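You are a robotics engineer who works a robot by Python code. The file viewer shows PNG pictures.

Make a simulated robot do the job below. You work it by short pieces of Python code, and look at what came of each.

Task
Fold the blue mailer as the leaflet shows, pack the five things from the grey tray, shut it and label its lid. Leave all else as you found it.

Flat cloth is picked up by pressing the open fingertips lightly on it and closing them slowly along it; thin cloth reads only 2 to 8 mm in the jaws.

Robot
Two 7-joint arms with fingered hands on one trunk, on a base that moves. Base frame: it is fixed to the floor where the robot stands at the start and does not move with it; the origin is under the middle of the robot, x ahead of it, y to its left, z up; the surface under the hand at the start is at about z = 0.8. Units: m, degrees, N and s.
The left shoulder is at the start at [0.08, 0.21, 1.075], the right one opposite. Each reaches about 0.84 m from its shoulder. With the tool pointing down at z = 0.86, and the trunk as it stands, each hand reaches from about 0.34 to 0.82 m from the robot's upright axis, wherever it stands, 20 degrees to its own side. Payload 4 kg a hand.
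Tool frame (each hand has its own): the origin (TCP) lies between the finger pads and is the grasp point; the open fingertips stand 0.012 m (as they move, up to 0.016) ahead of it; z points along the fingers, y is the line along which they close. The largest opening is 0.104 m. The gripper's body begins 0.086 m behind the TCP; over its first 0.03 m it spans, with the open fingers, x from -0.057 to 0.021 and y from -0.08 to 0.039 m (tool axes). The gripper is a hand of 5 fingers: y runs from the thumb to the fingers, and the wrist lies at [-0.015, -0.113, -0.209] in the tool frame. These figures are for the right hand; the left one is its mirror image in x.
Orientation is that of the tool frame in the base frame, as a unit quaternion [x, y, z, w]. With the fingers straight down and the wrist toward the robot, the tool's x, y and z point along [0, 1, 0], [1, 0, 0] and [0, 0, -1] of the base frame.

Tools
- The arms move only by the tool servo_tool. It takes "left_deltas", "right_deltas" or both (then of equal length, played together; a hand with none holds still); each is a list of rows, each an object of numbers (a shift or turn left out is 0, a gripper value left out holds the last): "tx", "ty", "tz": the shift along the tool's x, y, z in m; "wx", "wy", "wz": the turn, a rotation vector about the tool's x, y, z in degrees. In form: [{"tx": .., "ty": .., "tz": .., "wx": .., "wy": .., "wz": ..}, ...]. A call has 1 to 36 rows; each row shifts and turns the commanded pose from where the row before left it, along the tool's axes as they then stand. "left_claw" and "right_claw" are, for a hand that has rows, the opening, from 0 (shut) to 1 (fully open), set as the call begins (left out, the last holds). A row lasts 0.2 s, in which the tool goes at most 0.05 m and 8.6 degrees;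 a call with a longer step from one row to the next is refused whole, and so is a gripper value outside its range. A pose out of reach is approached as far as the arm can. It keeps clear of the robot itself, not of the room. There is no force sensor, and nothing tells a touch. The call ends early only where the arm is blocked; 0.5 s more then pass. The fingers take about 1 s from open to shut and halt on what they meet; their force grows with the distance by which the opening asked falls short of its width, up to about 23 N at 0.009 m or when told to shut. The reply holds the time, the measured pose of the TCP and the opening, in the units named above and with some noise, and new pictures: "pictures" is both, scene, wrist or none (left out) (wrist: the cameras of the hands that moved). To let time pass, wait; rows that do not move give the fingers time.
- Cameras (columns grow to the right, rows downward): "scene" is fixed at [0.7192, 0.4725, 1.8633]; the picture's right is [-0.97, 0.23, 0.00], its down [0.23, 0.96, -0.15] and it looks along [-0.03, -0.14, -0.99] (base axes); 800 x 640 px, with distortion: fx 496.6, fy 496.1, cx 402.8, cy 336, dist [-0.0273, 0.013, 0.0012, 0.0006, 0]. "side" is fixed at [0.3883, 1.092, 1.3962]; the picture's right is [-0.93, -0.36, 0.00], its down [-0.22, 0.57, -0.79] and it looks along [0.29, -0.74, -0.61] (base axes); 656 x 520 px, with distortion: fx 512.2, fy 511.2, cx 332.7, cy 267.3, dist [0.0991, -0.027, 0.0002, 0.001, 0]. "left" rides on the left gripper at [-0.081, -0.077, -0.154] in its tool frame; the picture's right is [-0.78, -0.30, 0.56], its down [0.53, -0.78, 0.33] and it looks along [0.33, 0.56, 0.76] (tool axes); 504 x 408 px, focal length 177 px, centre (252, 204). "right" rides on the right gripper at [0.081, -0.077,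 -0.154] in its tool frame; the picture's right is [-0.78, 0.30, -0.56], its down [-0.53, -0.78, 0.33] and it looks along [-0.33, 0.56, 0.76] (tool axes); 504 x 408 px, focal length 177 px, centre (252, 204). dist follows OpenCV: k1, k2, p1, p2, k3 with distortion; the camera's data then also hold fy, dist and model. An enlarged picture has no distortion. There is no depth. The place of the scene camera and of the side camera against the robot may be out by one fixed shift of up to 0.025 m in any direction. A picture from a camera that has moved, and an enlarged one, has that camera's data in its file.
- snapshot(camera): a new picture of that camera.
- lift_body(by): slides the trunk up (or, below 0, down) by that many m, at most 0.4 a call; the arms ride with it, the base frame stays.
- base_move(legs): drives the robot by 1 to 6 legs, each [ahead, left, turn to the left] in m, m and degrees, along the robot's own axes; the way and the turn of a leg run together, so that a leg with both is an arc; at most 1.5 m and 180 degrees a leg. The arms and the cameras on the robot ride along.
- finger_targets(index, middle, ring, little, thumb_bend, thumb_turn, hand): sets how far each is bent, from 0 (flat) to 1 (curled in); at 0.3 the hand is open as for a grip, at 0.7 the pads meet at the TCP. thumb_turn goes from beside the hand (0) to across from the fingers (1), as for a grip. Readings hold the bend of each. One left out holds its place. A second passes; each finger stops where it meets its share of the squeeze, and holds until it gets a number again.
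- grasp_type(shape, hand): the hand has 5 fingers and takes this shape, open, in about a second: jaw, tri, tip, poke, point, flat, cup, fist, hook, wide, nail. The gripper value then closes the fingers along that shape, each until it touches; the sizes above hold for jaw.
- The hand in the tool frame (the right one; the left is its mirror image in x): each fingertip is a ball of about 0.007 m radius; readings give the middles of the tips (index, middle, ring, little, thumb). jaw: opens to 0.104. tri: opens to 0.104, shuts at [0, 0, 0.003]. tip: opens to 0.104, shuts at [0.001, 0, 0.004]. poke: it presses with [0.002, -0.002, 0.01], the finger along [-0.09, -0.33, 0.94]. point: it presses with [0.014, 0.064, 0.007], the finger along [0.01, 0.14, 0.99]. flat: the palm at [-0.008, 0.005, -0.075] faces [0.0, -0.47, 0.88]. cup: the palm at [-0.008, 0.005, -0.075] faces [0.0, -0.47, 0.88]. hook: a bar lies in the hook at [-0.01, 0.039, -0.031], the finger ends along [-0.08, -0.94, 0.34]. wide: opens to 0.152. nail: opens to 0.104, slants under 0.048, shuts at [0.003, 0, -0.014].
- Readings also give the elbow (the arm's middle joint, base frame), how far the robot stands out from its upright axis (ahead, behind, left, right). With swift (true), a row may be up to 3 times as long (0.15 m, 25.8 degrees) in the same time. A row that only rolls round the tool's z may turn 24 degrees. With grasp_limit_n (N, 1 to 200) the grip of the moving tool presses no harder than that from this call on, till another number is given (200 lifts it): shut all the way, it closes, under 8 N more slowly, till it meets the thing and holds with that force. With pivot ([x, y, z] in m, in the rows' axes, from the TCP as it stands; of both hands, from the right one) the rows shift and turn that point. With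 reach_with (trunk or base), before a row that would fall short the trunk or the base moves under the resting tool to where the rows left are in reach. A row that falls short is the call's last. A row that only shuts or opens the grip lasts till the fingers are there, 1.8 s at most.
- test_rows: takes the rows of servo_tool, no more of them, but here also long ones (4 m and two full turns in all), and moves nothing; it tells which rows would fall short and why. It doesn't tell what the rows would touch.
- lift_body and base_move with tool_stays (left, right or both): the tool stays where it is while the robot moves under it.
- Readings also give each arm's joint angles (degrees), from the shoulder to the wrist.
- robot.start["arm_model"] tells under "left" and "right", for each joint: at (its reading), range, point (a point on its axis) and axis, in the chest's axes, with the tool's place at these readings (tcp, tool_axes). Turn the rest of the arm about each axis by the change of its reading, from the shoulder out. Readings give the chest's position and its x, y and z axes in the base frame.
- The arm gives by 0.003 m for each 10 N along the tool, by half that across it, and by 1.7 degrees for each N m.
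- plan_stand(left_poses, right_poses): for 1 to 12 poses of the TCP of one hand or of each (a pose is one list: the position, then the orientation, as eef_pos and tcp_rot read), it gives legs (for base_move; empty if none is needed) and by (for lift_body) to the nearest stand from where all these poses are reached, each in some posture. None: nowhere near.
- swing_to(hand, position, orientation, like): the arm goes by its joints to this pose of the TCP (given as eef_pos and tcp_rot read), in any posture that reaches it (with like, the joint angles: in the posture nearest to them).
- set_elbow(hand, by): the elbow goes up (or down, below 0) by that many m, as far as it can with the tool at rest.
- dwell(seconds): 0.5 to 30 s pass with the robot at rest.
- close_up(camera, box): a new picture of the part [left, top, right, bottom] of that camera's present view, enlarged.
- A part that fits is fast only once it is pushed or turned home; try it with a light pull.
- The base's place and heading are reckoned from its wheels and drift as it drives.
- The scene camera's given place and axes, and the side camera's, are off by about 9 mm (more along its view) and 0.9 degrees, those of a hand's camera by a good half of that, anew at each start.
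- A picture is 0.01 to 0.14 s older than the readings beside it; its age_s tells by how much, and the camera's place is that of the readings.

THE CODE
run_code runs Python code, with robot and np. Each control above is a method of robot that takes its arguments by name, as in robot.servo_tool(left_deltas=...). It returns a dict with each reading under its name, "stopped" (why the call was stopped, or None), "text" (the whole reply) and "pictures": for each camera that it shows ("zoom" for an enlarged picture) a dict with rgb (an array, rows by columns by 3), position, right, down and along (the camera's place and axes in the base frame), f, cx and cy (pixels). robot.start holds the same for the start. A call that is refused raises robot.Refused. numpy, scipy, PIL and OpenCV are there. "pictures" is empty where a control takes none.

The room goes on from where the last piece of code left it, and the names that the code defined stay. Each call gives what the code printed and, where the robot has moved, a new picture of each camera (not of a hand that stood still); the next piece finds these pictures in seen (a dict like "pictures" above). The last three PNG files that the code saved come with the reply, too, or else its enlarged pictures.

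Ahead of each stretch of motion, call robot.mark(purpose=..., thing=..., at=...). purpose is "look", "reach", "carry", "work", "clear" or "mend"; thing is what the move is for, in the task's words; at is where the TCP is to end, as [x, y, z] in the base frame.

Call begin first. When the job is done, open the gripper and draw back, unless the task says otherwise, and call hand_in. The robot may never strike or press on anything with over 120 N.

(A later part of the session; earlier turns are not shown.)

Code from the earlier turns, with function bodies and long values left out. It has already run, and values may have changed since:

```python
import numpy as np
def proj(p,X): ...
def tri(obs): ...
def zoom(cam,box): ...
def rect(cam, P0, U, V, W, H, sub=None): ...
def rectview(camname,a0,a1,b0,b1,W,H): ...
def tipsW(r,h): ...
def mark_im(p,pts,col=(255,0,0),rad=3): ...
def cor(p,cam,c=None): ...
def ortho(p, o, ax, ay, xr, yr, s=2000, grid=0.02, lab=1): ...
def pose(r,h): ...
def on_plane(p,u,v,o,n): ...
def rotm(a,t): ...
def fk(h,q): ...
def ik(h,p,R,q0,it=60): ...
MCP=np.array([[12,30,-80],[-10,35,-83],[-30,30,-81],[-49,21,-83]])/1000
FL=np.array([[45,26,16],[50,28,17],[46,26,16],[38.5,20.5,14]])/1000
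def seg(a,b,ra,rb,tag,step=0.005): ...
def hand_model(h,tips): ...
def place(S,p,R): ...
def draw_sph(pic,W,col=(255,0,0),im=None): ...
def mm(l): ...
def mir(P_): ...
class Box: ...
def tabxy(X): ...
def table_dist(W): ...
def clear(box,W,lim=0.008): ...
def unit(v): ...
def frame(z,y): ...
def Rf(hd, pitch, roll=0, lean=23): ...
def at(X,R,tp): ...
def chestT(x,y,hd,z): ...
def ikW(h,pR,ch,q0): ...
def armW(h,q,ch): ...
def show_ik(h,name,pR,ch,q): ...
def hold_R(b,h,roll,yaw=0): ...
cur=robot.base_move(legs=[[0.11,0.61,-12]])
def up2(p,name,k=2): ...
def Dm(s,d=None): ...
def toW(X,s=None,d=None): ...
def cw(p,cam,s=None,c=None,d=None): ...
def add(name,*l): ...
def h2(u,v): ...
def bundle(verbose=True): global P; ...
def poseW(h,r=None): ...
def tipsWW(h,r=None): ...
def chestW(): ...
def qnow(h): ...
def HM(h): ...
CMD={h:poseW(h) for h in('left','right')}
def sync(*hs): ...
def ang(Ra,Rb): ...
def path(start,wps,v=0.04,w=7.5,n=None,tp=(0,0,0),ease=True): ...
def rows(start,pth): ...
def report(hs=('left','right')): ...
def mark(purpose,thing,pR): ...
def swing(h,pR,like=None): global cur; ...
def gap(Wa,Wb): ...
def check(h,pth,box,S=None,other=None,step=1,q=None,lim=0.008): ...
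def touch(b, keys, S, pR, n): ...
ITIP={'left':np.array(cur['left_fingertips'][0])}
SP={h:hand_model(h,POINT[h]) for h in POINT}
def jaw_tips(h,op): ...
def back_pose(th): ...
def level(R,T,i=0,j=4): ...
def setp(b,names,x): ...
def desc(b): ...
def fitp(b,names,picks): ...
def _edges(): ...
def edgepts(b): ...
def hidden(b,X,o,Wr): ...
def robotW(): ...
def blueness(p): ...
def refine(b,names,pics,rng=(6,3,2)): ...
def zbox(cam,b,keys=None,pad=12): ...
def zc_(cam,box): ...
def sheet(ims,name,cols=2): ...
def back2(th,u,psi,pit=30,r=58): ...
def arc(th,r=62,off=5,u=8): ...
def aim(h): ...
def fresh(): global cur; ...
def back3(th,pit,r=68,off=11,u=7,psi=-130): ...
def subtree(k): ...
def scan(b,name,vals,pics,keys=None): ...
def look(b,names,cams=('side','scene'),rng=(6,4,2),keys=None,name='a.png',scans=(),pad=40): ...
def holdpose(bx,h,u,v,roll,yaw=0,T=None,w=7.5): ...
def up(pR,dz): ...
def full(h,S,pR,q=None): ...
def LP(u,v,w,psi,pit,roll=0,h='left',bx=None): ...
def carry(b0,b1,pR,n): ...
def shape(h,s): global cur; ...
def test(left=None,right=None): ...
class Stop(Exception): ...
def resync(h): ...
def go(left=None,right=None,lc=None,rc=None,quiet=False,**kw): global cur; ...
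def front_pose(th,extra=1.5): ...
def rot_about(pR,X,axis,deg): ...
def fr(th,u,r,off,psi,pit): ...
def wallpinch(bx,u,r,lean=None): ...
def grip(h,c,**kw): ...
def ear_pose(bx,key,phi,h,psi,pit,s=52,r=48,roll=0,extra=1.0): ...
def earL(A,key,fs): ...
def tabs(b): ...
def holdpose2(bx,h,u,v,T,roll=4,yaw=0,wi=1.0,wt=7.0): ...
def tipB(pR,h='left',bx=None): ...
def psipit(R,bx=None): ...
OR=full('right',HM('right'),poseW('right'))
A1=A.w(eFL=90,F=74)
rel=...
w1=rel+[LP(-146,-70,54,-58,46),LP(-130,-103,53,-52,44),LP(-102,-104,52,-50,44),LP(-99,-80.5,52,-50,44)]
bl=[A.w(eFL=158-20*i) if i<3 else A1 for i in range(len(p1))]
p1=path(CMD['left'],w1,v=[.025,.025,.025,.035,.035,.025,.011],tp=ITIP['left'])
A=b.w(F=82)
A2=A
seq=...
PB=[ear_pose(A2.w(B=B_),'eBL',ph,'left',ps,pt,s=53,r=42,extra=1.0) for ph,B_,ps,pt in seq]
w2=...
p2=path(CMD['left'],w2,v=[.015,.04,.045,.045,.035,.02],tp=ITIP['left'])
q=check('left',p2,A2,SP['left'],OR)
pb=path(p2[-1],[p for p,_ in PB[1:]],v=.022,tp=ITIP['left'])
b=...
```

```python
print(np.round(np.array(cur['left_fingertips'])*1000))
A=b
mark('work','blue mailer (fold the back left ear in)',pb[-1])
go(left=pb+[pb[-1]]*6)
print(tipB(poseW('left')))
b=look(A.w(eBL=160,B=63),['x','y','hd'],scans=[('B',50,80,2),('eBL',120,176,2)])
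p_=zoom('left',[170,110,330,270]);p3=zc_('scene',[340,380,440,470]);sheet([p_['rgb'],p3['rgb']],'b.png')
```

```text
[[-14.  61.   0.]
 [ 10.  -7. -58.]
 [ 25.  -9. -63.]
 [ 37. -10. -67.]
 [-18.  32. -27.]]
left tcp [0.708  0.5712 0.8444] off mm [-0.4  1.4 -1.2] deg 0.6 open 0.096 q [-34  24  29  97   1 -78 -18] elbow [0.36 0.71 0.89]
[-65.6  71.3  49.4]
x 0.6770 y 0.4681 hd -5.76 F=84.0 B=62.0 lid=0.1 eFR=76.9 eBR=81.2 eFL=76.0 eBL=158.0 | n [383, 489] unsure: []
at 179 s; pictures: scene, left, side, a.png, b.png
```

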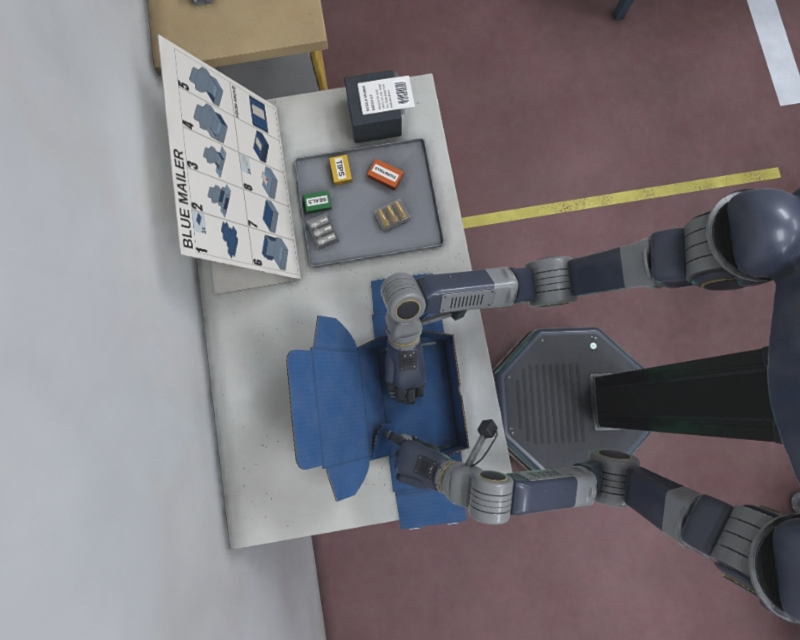

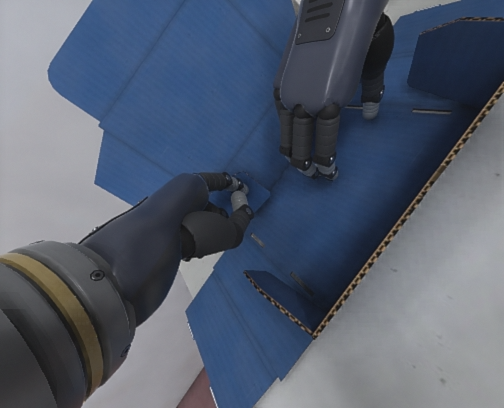

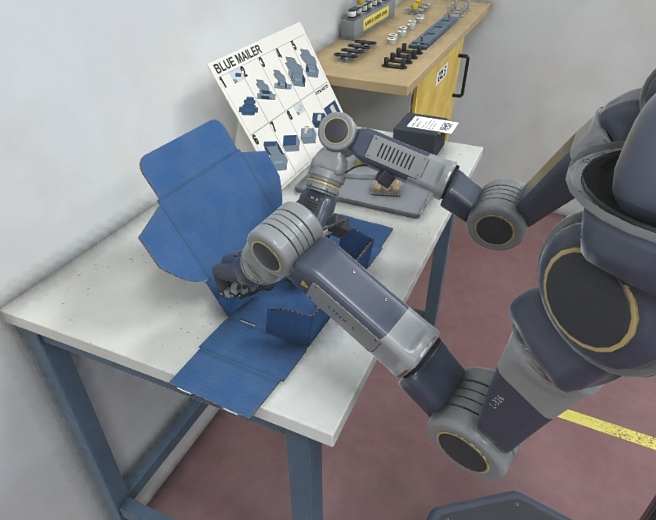

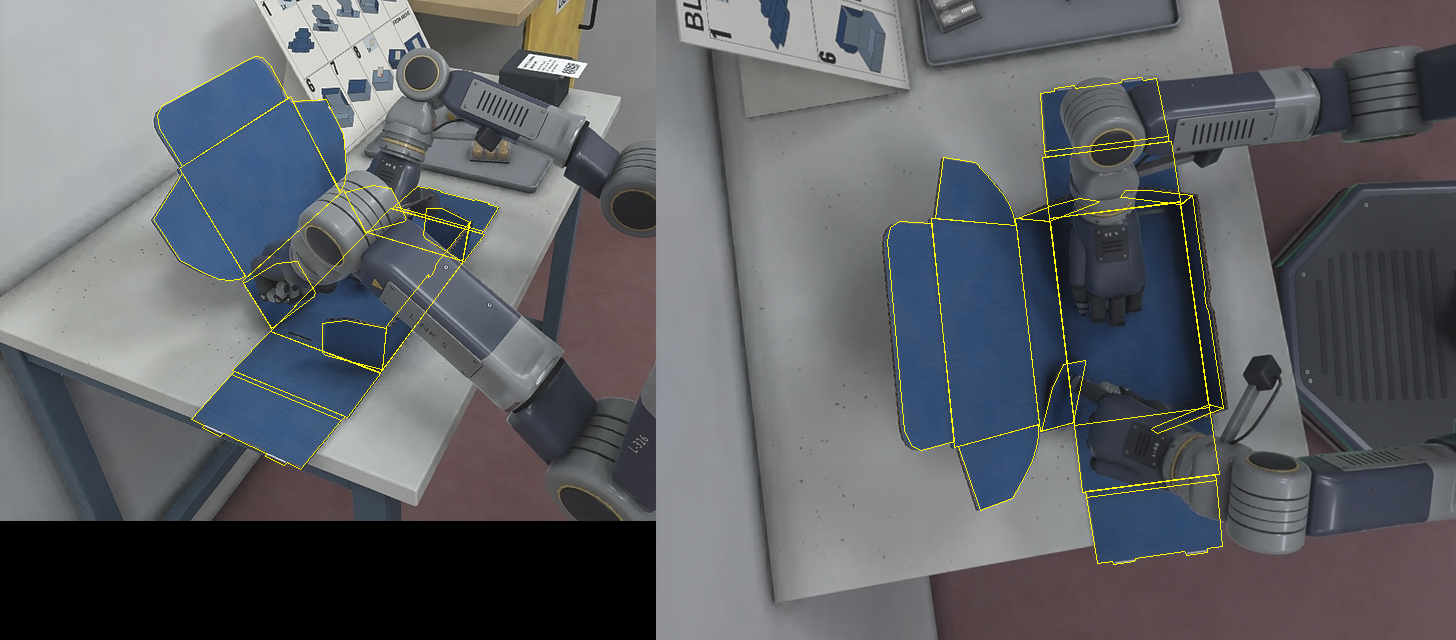

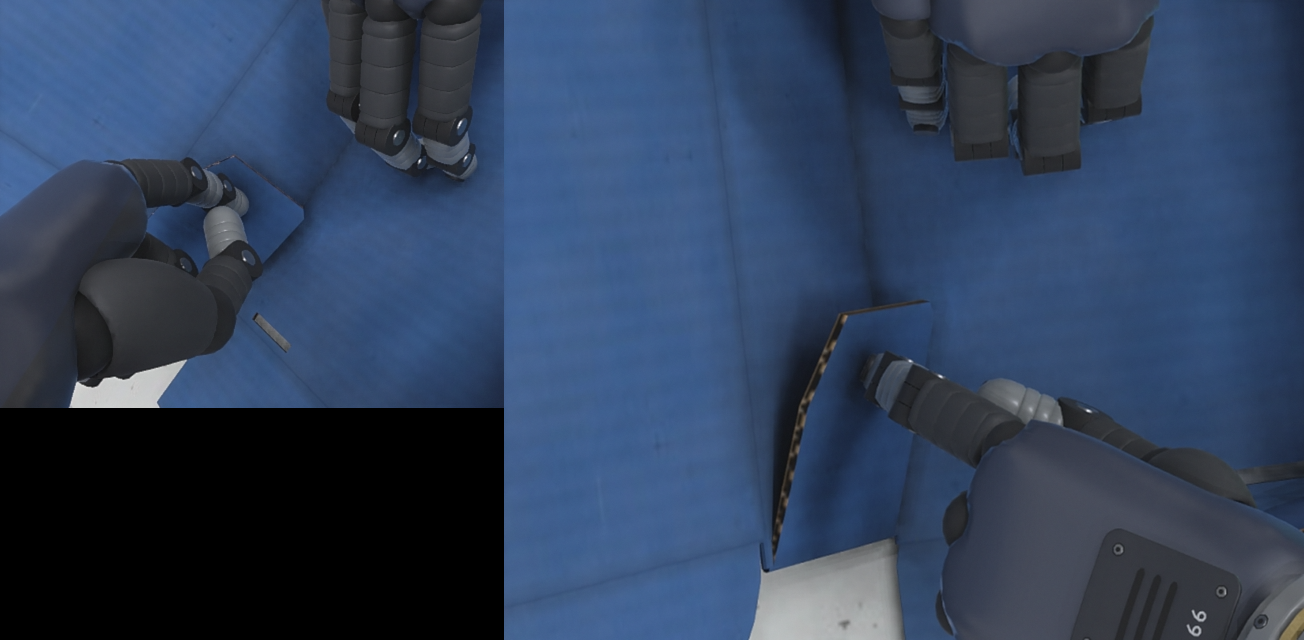

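```python
A=b.w(eBL=85,B=66,F=83)
print({k:v for k,v in cur.items() if 'bend' in k or 'finger' in k and 'tips' not in k})
print(MCP*1000,np.array(FL)*1000)
def mixed_tips(h,fb,tb):
    a=jaw_tips(h,(0.7-fb)/0.4);a[4]=jaw_tips(h,(0.7-tb)/0.4)[4];return a
TM=mixed_tips('left',0.3,0.66);SM=hand_model('left',TM);print(np.round(TM*1000))
def nominal(o,g,d,off=9):
    a=np.radians([o,o+g/2,o+g]);P=71.5*np.array([np.cos(a[0]),np.sin(a[0])])+6.5*np.array([np.cos(a[1]),np.sin(a[1])])
    return P+d*np.array([np.cos(a[2]),np.sin(a[2])])+off*np.array([np.sin(a[2]),-np.cos(a[2])])
def sidepose(bx,sd,x,z,v,psi,tpit,tp,roll=0):
    sg=1 if sd=='R' else -1
    return at(bx.W(sg*(116+x),v,z+1.5),Rf(bx.hd+psi,tpit-23,roll),tp)
def sidebox(bx,sd,o,g,**k): return bx.w(**{'o'+sd:o,'s'+sd:g/2,'i'+sd:g/2},**k)
for v in(-60,-45,-20,0): print(v,'edge x',round(-tabxy(A.W(-116,v,0))[1]*-1000,1))
st=[(0,0,61,-40,-52,28),(8,7,59,-40,-52,29),(20,16,53,-37,-56,33),(32,25,48,-33,-62,38),(48,37,44,-28,-70,42),(64,50,41,-22,-79,44),(80,62,40,-18,-87,45)]
PS=[sidepose(A,'L',*nominal(o,g,d),v,ps,tp_,TM[0]) for o,g,d,v,ps,tp_ in st];BS=[sidebox(A,'L',o,g) for o,g,*_ in st]
for z,tp_,g in[(48,45,78),(40,53,95),(32,61,112),(25,67,124)]:
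    PS.append(sidepose(A,'L',9.5,z,-10,-90,tp_,TM[4]));BS.append(sidebox(A,'L',90,g,eFL=90,eBL=90,B=80))
def xz(X,bx=None,sd='L'):
    q=(bx or A).B(X);return np.round([(q[0] if sd=='R' else -q[0])-116,q[2]-1.5,q[1]],1)
for p in PS: print(xz(p[0]+p[1]@TM[0]),xz(p[0]+p[1]@TM[4]))
q=check('left',PS,BS,SM,OR,q=np.radians([-17,-13,27,115,55,-67,-57]),lim=0.012)
```

```text
{'left_bend': [0.3, 1.0, 1.0, 1.0, 0.99, 0.87], 'right_bend': [0.42, 0.42, 0.42, 0.43, 0.42, 0.99]}
[[ 12.  30. -80.]
 [-10.  35. -83.]
 [-30.  30. -81.]
 [-49.  21. -83.]] [[45.  26.  16. ]
 [50.  28.  17. ]
 [46.  26.  16. ]
 [38.5 20.5 14. ]]
[[ -6.  59.   3.]
 [ 11.  59.   4.]
 [ 28.  60.   0.]
 [ 43.  57. -19.]
 [ -0. -13.   4.]]
-60 edge x 124.0
-45 edge x 124.6
-20 edge x 125.7
0 edge x 126.5
[139.  -9. -40.] [168.5 -73.4 -55.4]
[136.5  17.8 -40. ] [166.8 -46.  -56.1]
[121.1  51.4 -37. ] [156.1  -9.9 -53.4]
[ 99.   77.8 -33. ] [140.1  20.1 -48.1]
[ 63.2 102.1 -28. ] [109.7  47.6 -38.5]
[ 23.  111.9 -22. ] [ 72.4  59.  -25.5]
[-15.9 108.2 -18. ] [ 34.5  56.2 -14.6]
[-40.6 100.  -16. ] [  9.5  48.  -10. ]
[-47.4  84.5 -16. ] [  9.5  40.  -10. ]
[-53.   68.2 -16. ] [  9.5  32.  -10. ]
[-56.4  54.4 -16. ] [  9.5  25.  -10. ]
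0 [  13   17   56   47   73 -107 -121]  middle-iL:-3.9 index-iL:-3.0 itip-iL:-3.0 itip-table:6.9 ring-iL:7.9 (248, 'itip', 'middle')
1 [   6   14   56   57   79 -105 -114]  middle-iL:-1.8 index-iL:-0.1 itip-iL:-0.1 ring-iL:9.1 (240, 'itip', 'middle')
2 [   3   13   53   68   80 -104 -104]  itip-iL:0.3 middle-iL:0.7 index-iL:3.9 ring-iL:10.5 (222, 'itip', 'middle')
3 [   3   15   48   74   76 -106  -96]  itip-iL:0.3 middle-iL:6.2 index-iL:7.9 (201, 'itip', 'middle')
4 [   3   20   42   77   72 -108  -89]  itip-iL:0.3 middle-iL:5.5 (171, 'itip', 'middle')
5 [   3   25   35   73   70 -110  -88]  itip-iL:0.3 middle-iL:2.3 ring-iL:8.7 (135, 'middle', 'middle')
6 [   2   30   28   65   69 -109  -90]  middle-iL:-0.1 itip-iL:0.3 ring-iL:4.5 thumb-eFL:11.5 (95, 'middle', 'middle')
7 [   2   32   24   61   69 -107  -92]  thumb-oL:0.0 thumb-eFL:3.5 middle-iL:5.8 itip-iL:6.6 ring-iL:9.7 (68, 'middle', 'middle')
8 [   2   31   19   65   65 -105  -89]  thumb-oL:0.0 middle-iL:2.9 thumb-eFL:3.5 itip-iL:3.6 ring-iL:6.5 index-iL:10.9 (56, 'middle', 'middle')
9 [   3   31   14   68   60 -103  -86]  thumb-oL:0.0 middle-iL:2.1 itip-iL:2.7 thumb-eFL:3.5 ring-iL:5.3 index-iL:7.6 (46, 'middle', 'middle')
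10 [   3   31   10   70   56 -102  -84]  thumb-oL:0.0 middle-iL:2.4 itip-iL:3.0 thumb-eFL:3.5 ring-iL:5.5 index-iL:6.2 (39, 'ring', 'middle')
at 179 s; pictures: none, as the robot has not moved
```

```python
print([j['range'] for j in robot.start['arm_model']['left']['joints']] if 'joints' in robot.start['arm_model']['left'] else robot.start['arm_model']['left'].keys())
rel=[ear_pose(A.w(B=B_),'eBL',ph,'left',ps,pt,s=53,r=42,extra=0)[0] for ph,B_,ps,pt in[(135,63,-31,61),(105,65,-38,56),(72,66,-44,50)]]
stg=sidepose(A,'L',170,-4,-42,-50,28,TM[0])
w3=rel+[LP(-185,22,64,-47,40),LP(-255,-18,48,-49,20),stg]
p3=path(CMD['left'],w3,v=[.022,.022,.025,.04,.045,.04],tp=ITIP['left'])
bl=[A.w(eBL=max(85,158-22*(i+.5))) for i in range(len(p3))]
q=check('left',p3,bl,SP['left'],OR)
s0=sidepose(A,'L',137,-15,-40,-50,26,TM[0])
check('left',[stg,s0],A,SM,OR,q=q,lim=.02)
PS[0]=s0
ps=path(stg,PS,v=.025,tp=TM[0])
print(len(p3),len(ps));test(left=p3)
print(robot.test_rows(left_deltas=rows(CMD['left'],[rel[2],stg]+PS))['text'])
```

```text
dict_keys(['at', 'range', 'point', 'axis', 'slides', 'tcp', 'tool_axes'])
0 [-32  23  30  98   4 -79 -21]  itip-eBL:-4.6 index-eBL:4.6 (59, 'itip', 'ring')
1 [-29  20  31 102  11 -80 -29]  itip-eBL:-3.8 index-eBL:4.1 (71, 'itip', 'ring')
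2 [-25  17  34 102  22 -80 -40]  itip-eBL:-2.0 index-eBL:3.9 (90, 'itip', 'ring')
3 [-19  17  36  98  32 -80 -53]  itip-eBL:5.0 (114, 'itip', 'middle')
4 [-13  15  40  96  44 -82 -64]   (143, 'itip', 'middle')
5 [ -8  11  44  94  56 -85 -74]   (174, 'itip', 'middle')
6 [ -3  10  47  88  66 -88 -84]   (202, 'itip', 'middle')
7 [  2  11  50  80  72 -93 -94]   (228, 'itip', 'middle')
8 [   8   12   51   70   76  -99 -103]   (247, 'itip', 'middle')
9 [  16   15   51   55   76 -105 -114]   (265, 'itip', 'middle')
10 [  23   18   48   46   74 -108 -120]  itip-iL:7.4 (273, 'itip', 'middle')
0 [  24   17   47   46   75 -108 -120]  itip-iL:12.0 (277, 'itip', 'middle')
1 [  18   15   46   44   81 -104 -123]  middle-iL:-1.3 index-iL:3.5 itip-iL:3.5 itip-table:4.9 ring-iL:10.1 middle-table:14.5 index-table:16.6 (247, 'itip', 'middle')
11 16
every row is in reach
every row is in reach
left fingertips at the last pose, as now bent (base frame): [[0.666, 0.535, 0.859], [0.698, 0.617, 0.886], [0.714, 0.619, 0.89], [0.726, 0.621, 0.893], [0.666, 0.573, 0.872]]
at 179 s; pictures: scene, side
```

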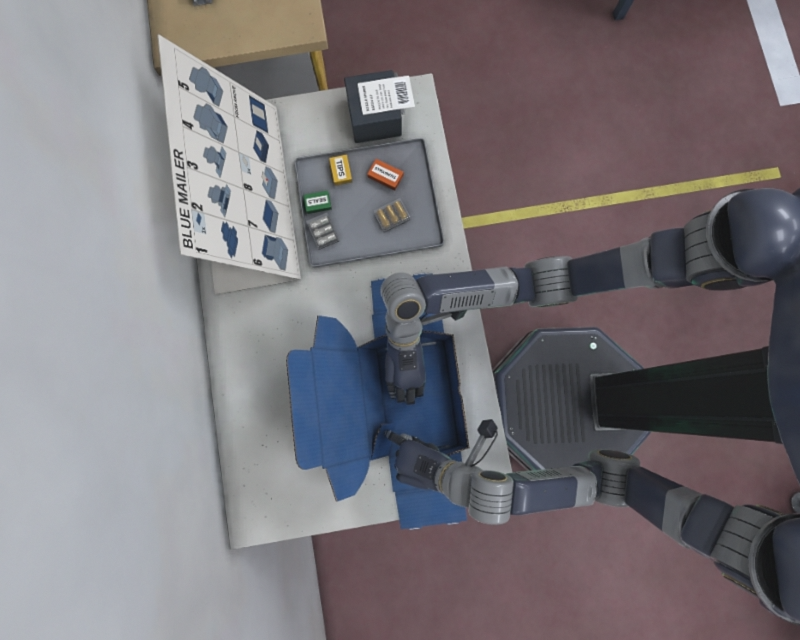

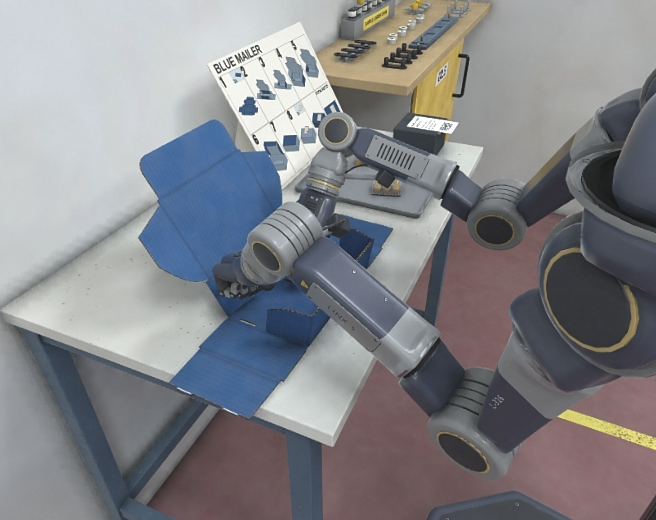

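```python
stg=sidepose(A,'L',174,-8,-44,-50,27,TM[0])
w3=rel+[LP(-185,22,64,-47,40),LP(-262,-20,48,-49,20),stg]
p3=path(CMD['left'],w3,v=[.02,.02,.022,.04,.045,.04],tp=ITIP['left'])
mark('reach','blue mailer (left side wall)',stg)
go(left=p3)
cur=robot.finger_targets(index=0.3,middle=0.3,ring=0.3,little=0.3,thumb_bend=0.66,thumb_turn=1.0,hand='left')
print(np.round(np.array(cur['left_fingertips'])*1000),cur['left_bend'])
b=look(A,['x','y','hd'],scans=[('B',56,80,2),('eBL',60,120,2),('F',70,100,2),('eFL',60,120,2)])
p_=zoom('left',[130,70,370,310]);p3_=zc_('side',[150,270,350,430]);sheet([p_['rgb'],p3_['rgb']],'b.png')
```

```text
left tcp [0.6507 0.7876 0.7405] off mm [-0.1 -1.2 -1.6] deg 0.3 open 0.096 q [  22   20   55   42   68 -111 -123] elbow [0.39 0.79 0.89]
[[ -6.  56.   4.]
 [ 10.   0. -31.]
 [ 27.  -3. -36.]
 [ 39.  -7. -47.]
 [ -1.  -9.  -0.]] [0.32, 0.84, 0.85, 0.86, 0.65, 1.0]
x 0.6772 y 0.4675 hd -5.69 F=80.0 B=62.0 lid=0.1 eFR=76.9 eBR=81.2 eFL=76.0 eBL=86.0 | n [508, 537] unsure: []
at 184 s; pictures: scene, left, side, a.png, b.png
```

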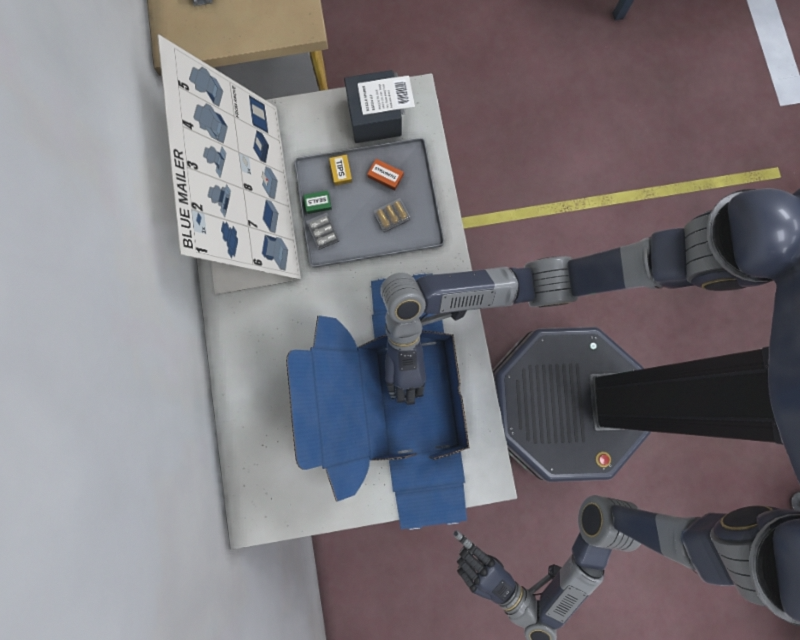

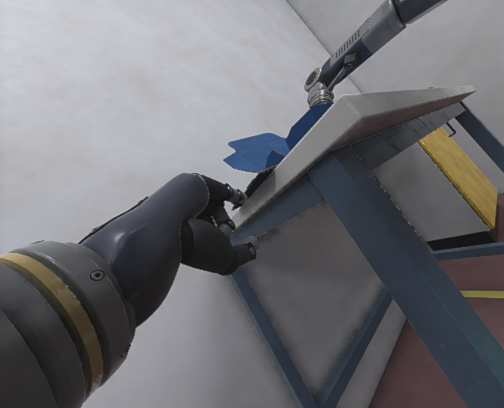

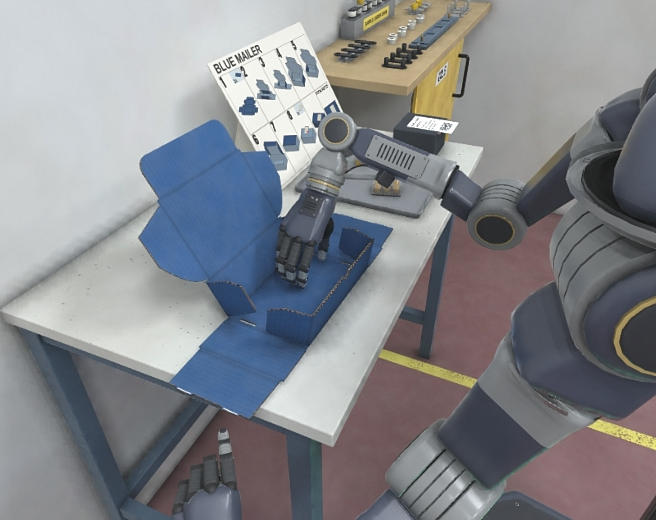

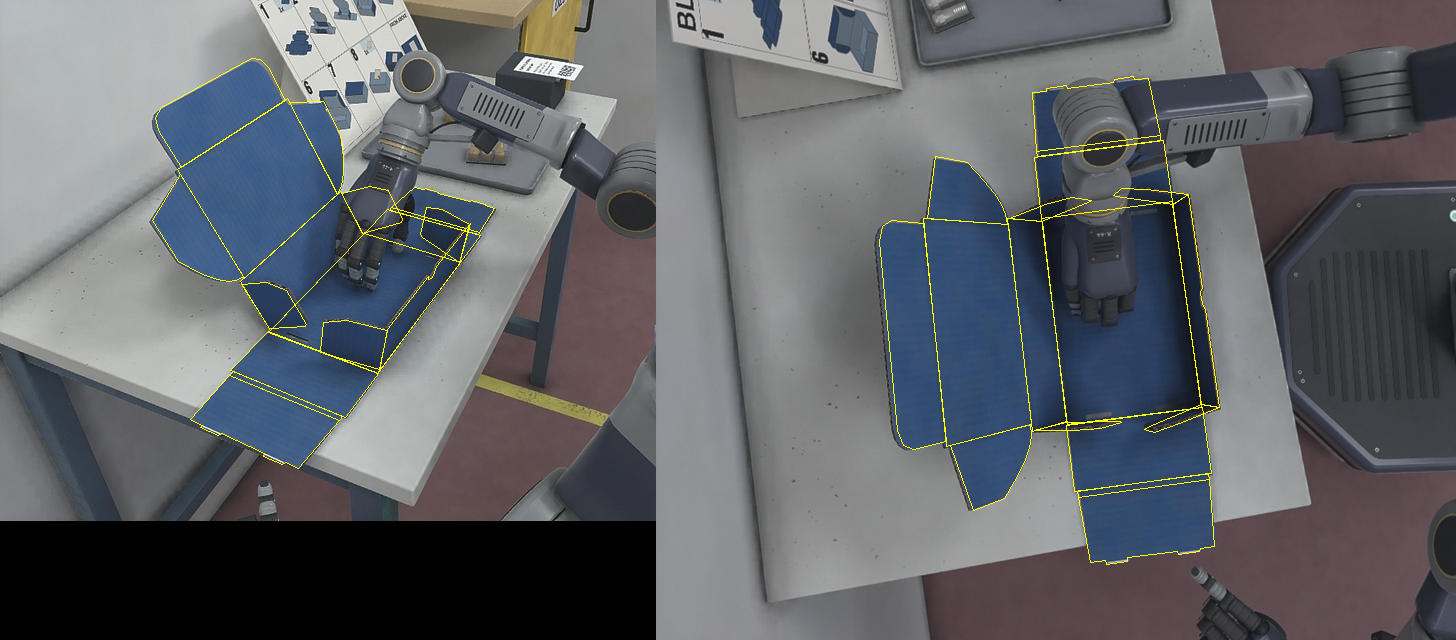

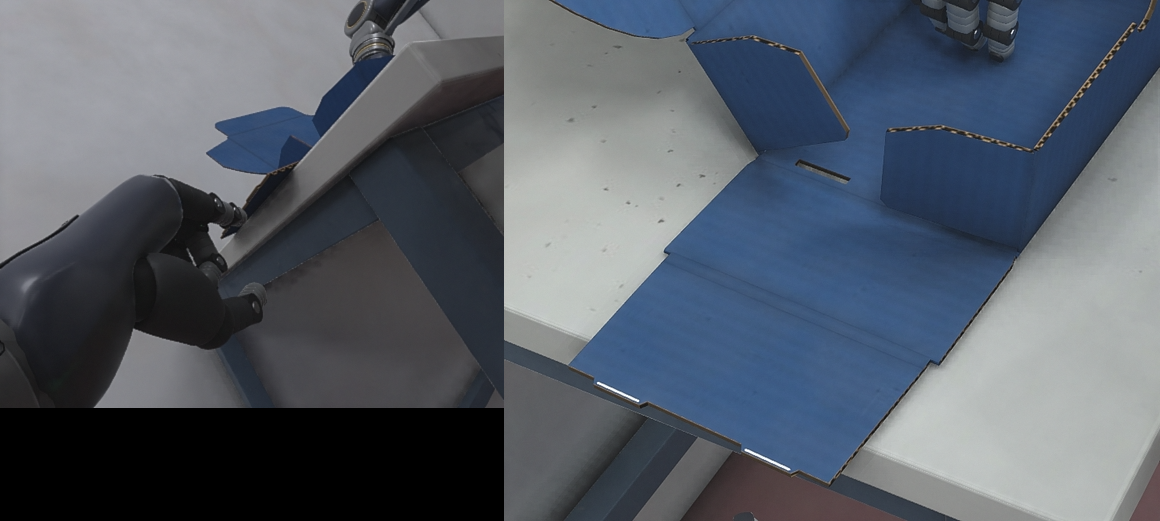

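```python
print(cur['text'])
r=robot.snapshot(camera='left');print(r.keys());print(r['text'])
```

```text
t: 183.9
left_eef_pos: [0.6579, 0.7931, 0.7406]
left_tcp_rot: [0.814, 0.251, 0.151, 0.501]
left_opening: 0.0489
left_shape: fingers
left_bend: [0.32, 0.84, 0.85, 0.86, 0.65, 1.0]
left_fingertips: [[-0.0055, 0.0556, 0.0039], [0.0095, 0.0003, -0.0308], [0.0274, -0.0032, -0.0364], [0.0392, -0.0069, -0.0467], [-0.0013, -0.0088, -0.0002]]
left_joint angles: [22.0, 19.7, 55.0, 42.3, 68.5, -110.9, -122.9]
left_elbow: [0.389, 0.7913, 0.8887]
right_eef_pos: [0.6881, 0.4212, 0.8141]
right_tcp_rot: [0.046, 0.998, 0.0, 0.039]
right_opening: 0.0716
right_shape: jaw
right_bend: [0.42, 0.42, 0.42, 0.43, 0.42, 0.99]
right_fingertips: [[0.0057, 0.0429, 0.0047], [-0.0117, 0.0434, 0.004], [-0.0282, 0.0438, -0.0004], [-0.0423, 0.0445, -0.0132], [-0.0003, -0.0437, 0.0025]]
right_joint angles: [4.3, 41.6, -13.1, 62.3, 46.2, -96.0, -83.6]
right_elbow: [0.3882, 0.3248, 0.9347]
trunk travel left (down, up): [-0.549, 0.291]
robot x, y, heading: [0.1737, 0.5969, -11.2]
stands out: [0.592, 0.27, 0.524, 0.281]
chest position: [0.1751, 0.5982, 1.1739]
chest axes: [[0.9806, -0.1958, -0.0008], [0.1958, 0.9806, -0.0006], [0.0009, 0.0005, 1.0]]
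dict_keys(['stopped', 'text', 'taken', 'pictures'])
taken
at 184 s; pictures: none, as the robot has not moved
```

```python
a=zc_('scene',[430,510,550,630]);c=zc_('side',[160,410,270,520]);d=zoom('left',[170,150,290,270])
sheet([a['rgb'],c['rgb'],d['rgb']],'a.png',cols=3)
```

```text
at 184 s; pictures: a.png
```

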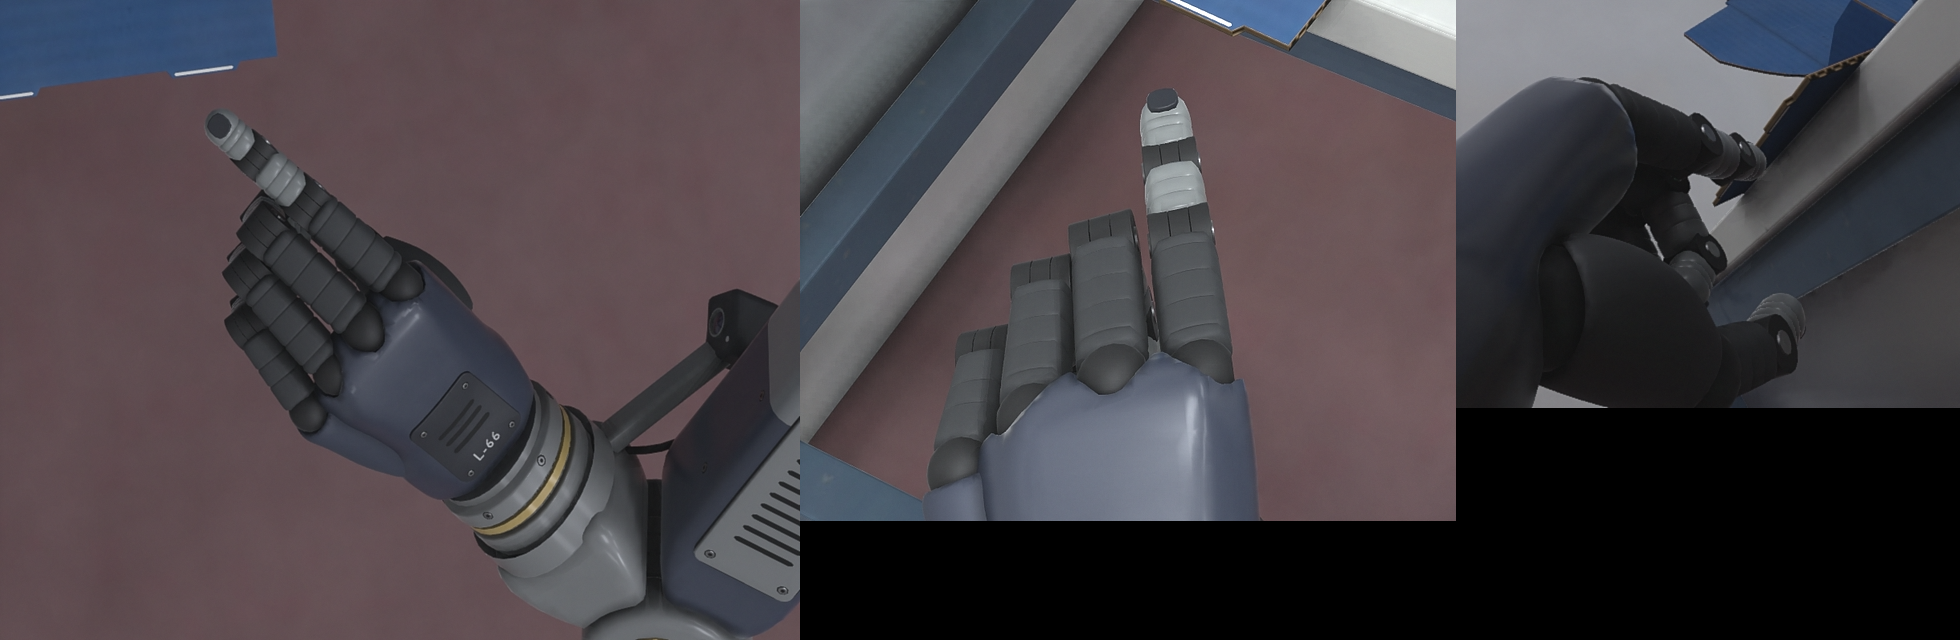

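```python
A=b
s0=sidepose(A,'L',137.5,-14,-40,-50,26,TM[0])
p4=path(CMD['left'],[sidepose(A,'L',160,-16,-42,-50,26,TM[0]),s0],v=.018,tp=TM[0])
mark('reach','blue mailer (left side wall)',s0)
go(left=p4)
print(np.round(np.array(cur['left_fingertips'])*1000),cur['left_bend'])
print([xz(t) for t in tipsWW('left')])
a=zc_('scene',[420,480,520,580]);c=zc_('side',[170,370,280,480]);d=zoom('left',[170,130,310,270])
sheet([a['rgb'],c['rgb'],d['rgb']],'a.png',cols=3)
```

```text
left tcp [0.6506 0.7511 0.7336] off mm [-0.7  0.4 -2. ] deg 0.2 open 0.0527 q [  12   16   57   44   76 -106 -124] elbow [0.36 0.77 0.88]
[[ -6.  55.   4.]
 [ 10.  35.  -7.]
 [ 27.  27. -14.]
 [ 43.  13. -26.]
 [  0. -13.   3.]] [0.33, 0.53, 0.62, 0.72, 0.65, 1.0]
[array([138.7, -20.1, -41.7]), array([163.4, -33.2, -41.2]), array([181.1, -37.6, -34.1]), array([204.4, -44.4, -32.5]), array([165.7, -81.1, -56.2])]
at 185 s; pictures: scene, left, side, a.png
```

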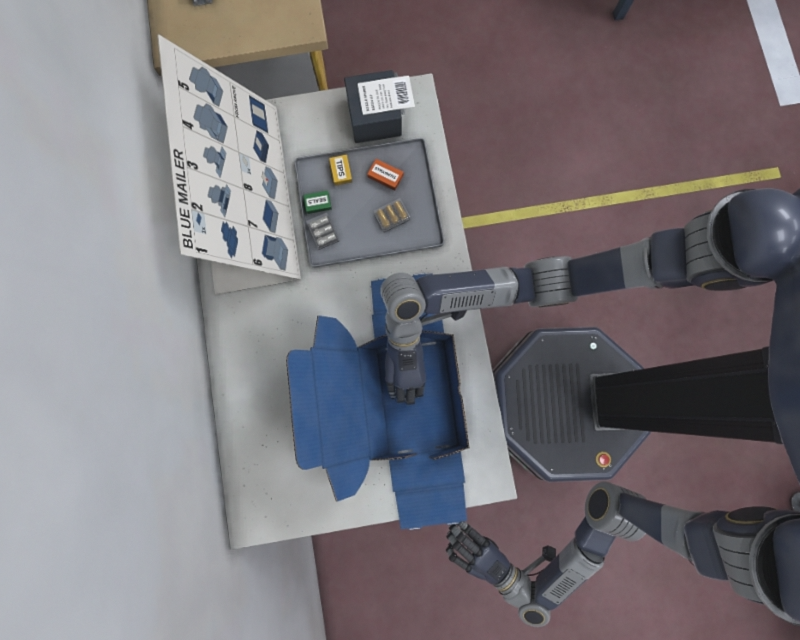

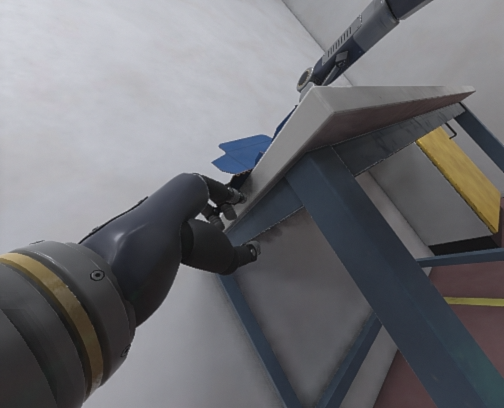

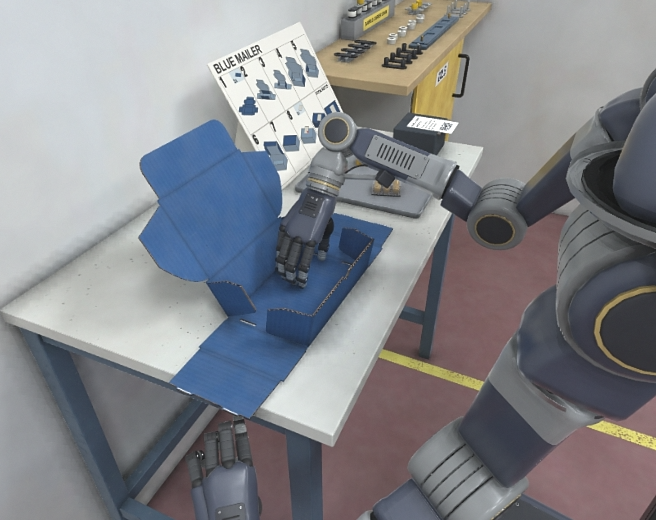

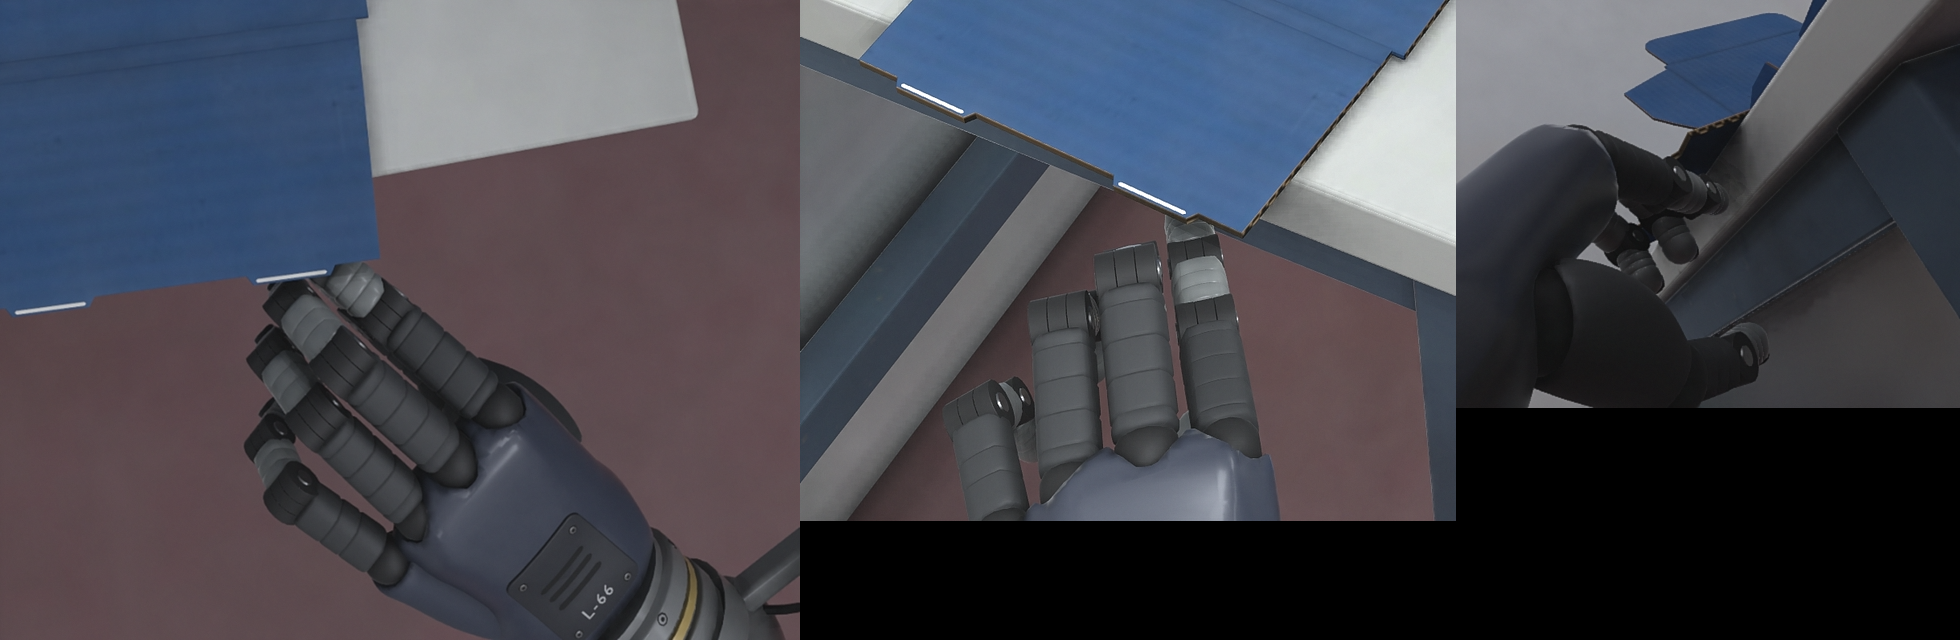

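```python
st=[(8,7,58,-40,-51,28),(20,16,52,-37,-55,33),(32,25,47,-33,-61,38),(48,37,43,-28,-69,42)]
PS=[sidepose(A,'L',136.5,2,-40,-50,26.5,TM[0])]+[sidepose(A,'L',*nominal(o,g,d),v,ps,tp_,TM[0]) for o,g,d,v,ps,tp_ in st]
p5=path(CMD['left'],PS,v=[.012,.014,.02,.025,.025],tp=TM[0])
mark('work','blue mailer (fold the left side wall up)',p5[-1])
go(left=p5)
print(np.round(np.array(cur['left_fingertips'])*1000),cur['left_bend'])
print([xz(t) for t in tipsWW('left')])
b=look(sidebox(A,'L',48,37),['x','y','hd'],scans=[('oL',30,75,2,['oL']),('iL',0,50,2,['iL']),('F',66,90,2),('eFL',66,100,2)])
d=zoom('left',[130,70,370,310]);c=zc_('side',[170,250,350,420]);sheet([d['rgb'],c['rgb']],'b.png')
```

```text
left tcp [0.6615 0.6917 0.8604] off mm [-0.4  1.3 -0.2] deg 0.8 open 0.0557 q [  -3   20   50   78   71 -109  -90] elbow [0.38 0.76 0.89]
[[ -5.  58.   3.]
 [ 10.  59.   4.]
 [ 27.  54.  -0.]
 [ 41.  33. -15.]
 [  0. -13.   3.]] [0.31, 0.3, 0.34, 0.53, 0.66, 1.0]
[array([ 66.3, 100.6, -28.3]), array([ 70. , 100.6, -13.4]), array([ 81.9, 100. ,  -0.2]), array([110.6,  94. ,   4. ]), array([111.3,  46.9, -39.9])]
x 0.6771 y 0.4684 hd -5.86 F=82.0 B=62.0 lid=0.1 eFR=76.9 eBR=81.2 eFL=86.0 eBL=86.0 oL=60.0 sL=18.5 iL=46.0 | n [389, 503] unsure: []
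at 188 s; pictures: scene, left, side, a.png, b.png
```

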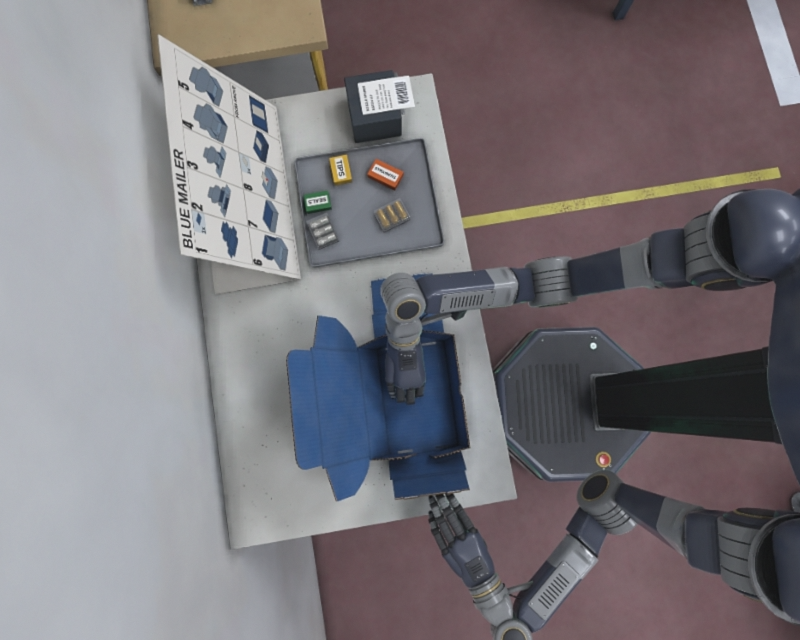

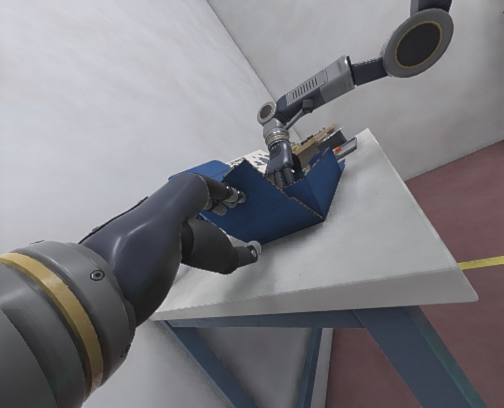

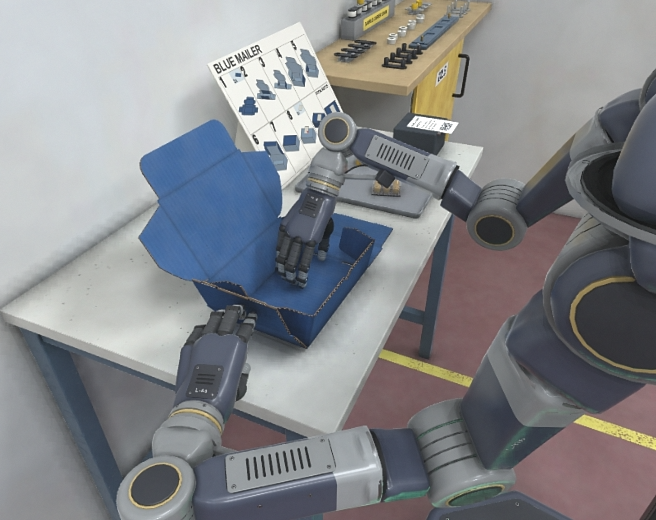

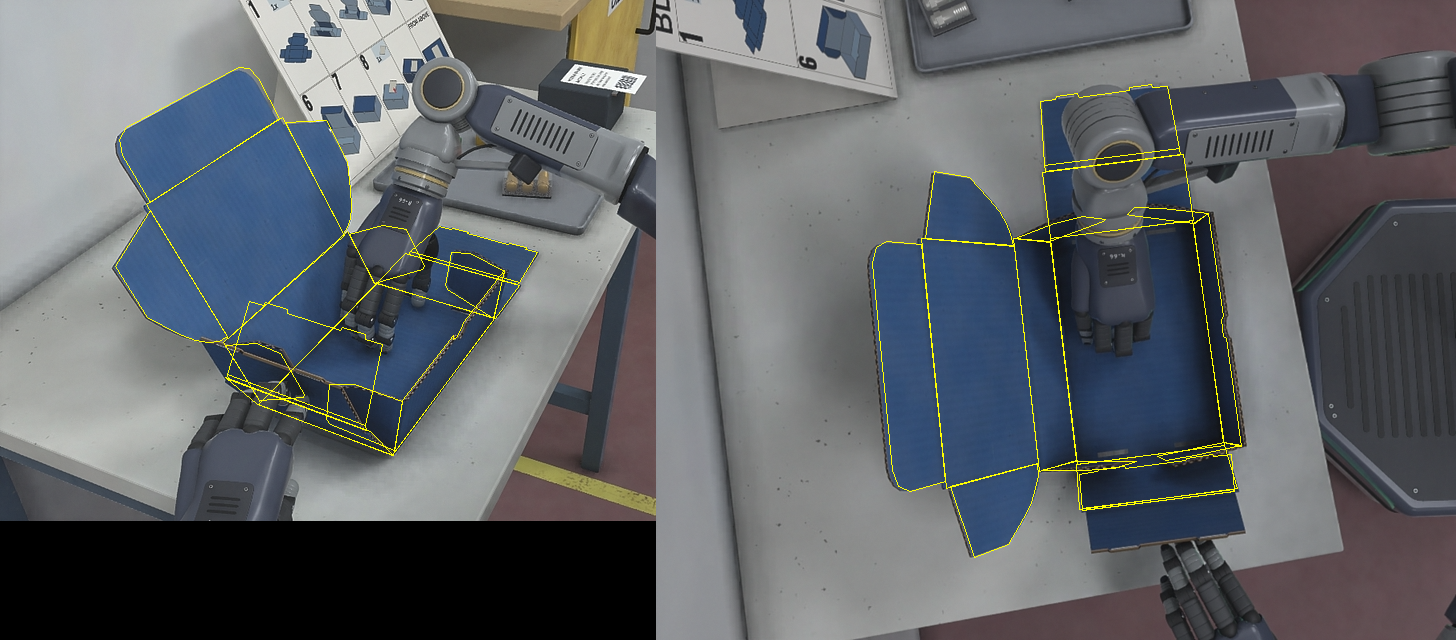

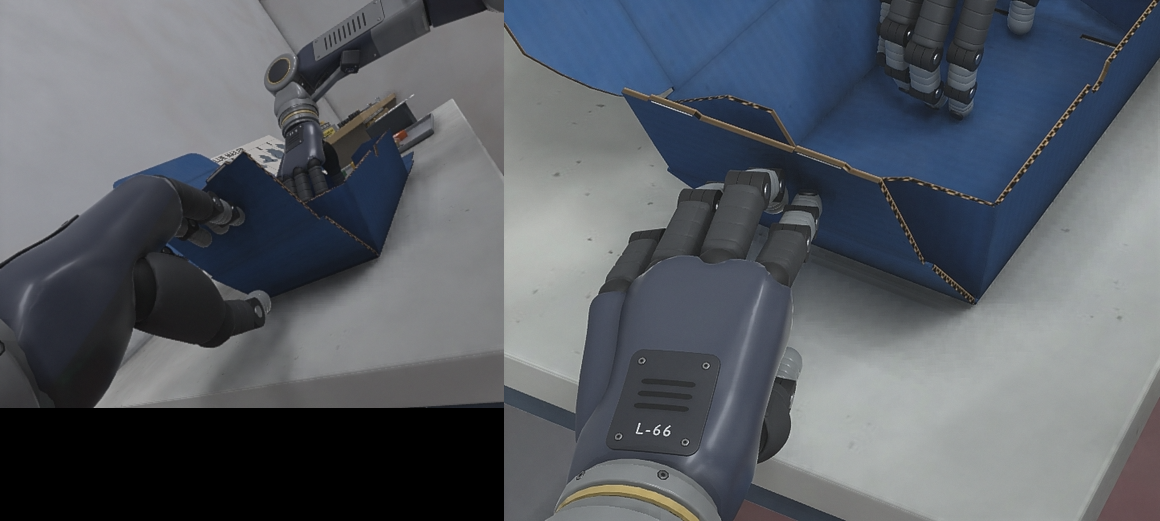

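```python
c0_=sidebox(b,'L',50,25)
c1=fitp(c0_,['oL','iL'],[(PICS[1],'iL',-263.5,68,436,552),(PICS[1],'iL',-263.5,-68,589,532),(PICS[0],'iL',-263.5,-68,330,384)])
c2=refine(c1,['oL','iL','F','eFL'],PICS,rng=(4,3,2))
sheet([c2.draw(p) for p in PICS],'a.png')
print(clear(c2,place(HM('left'),*poseW('left')),.01))
```

```text
x 0.6771 y 0.4684 hd -5.86 F=82.0 B=62.0 lid=0.1 eFR=76.9 eBR=81.2 eFL=86.0 eBL=86.0 oL=63.2 sL=12.5 iL=-11.4 res mm [-3.  -0.  -2.  -0.   7.5  1.1]
x 0.6771 y 0.4684 hd -5.86 F=81.5 B=62.0 lid=0.1 eFR=76.9 eBR=81.2 eFL=84.2 eBL=86.0 oL=56.3 sL=12.5 iL=4.5 | n [443, 526] unsure: []
itip-iL:3.6 middle-iL:7.2
at 188 s; pictures: a.png
```

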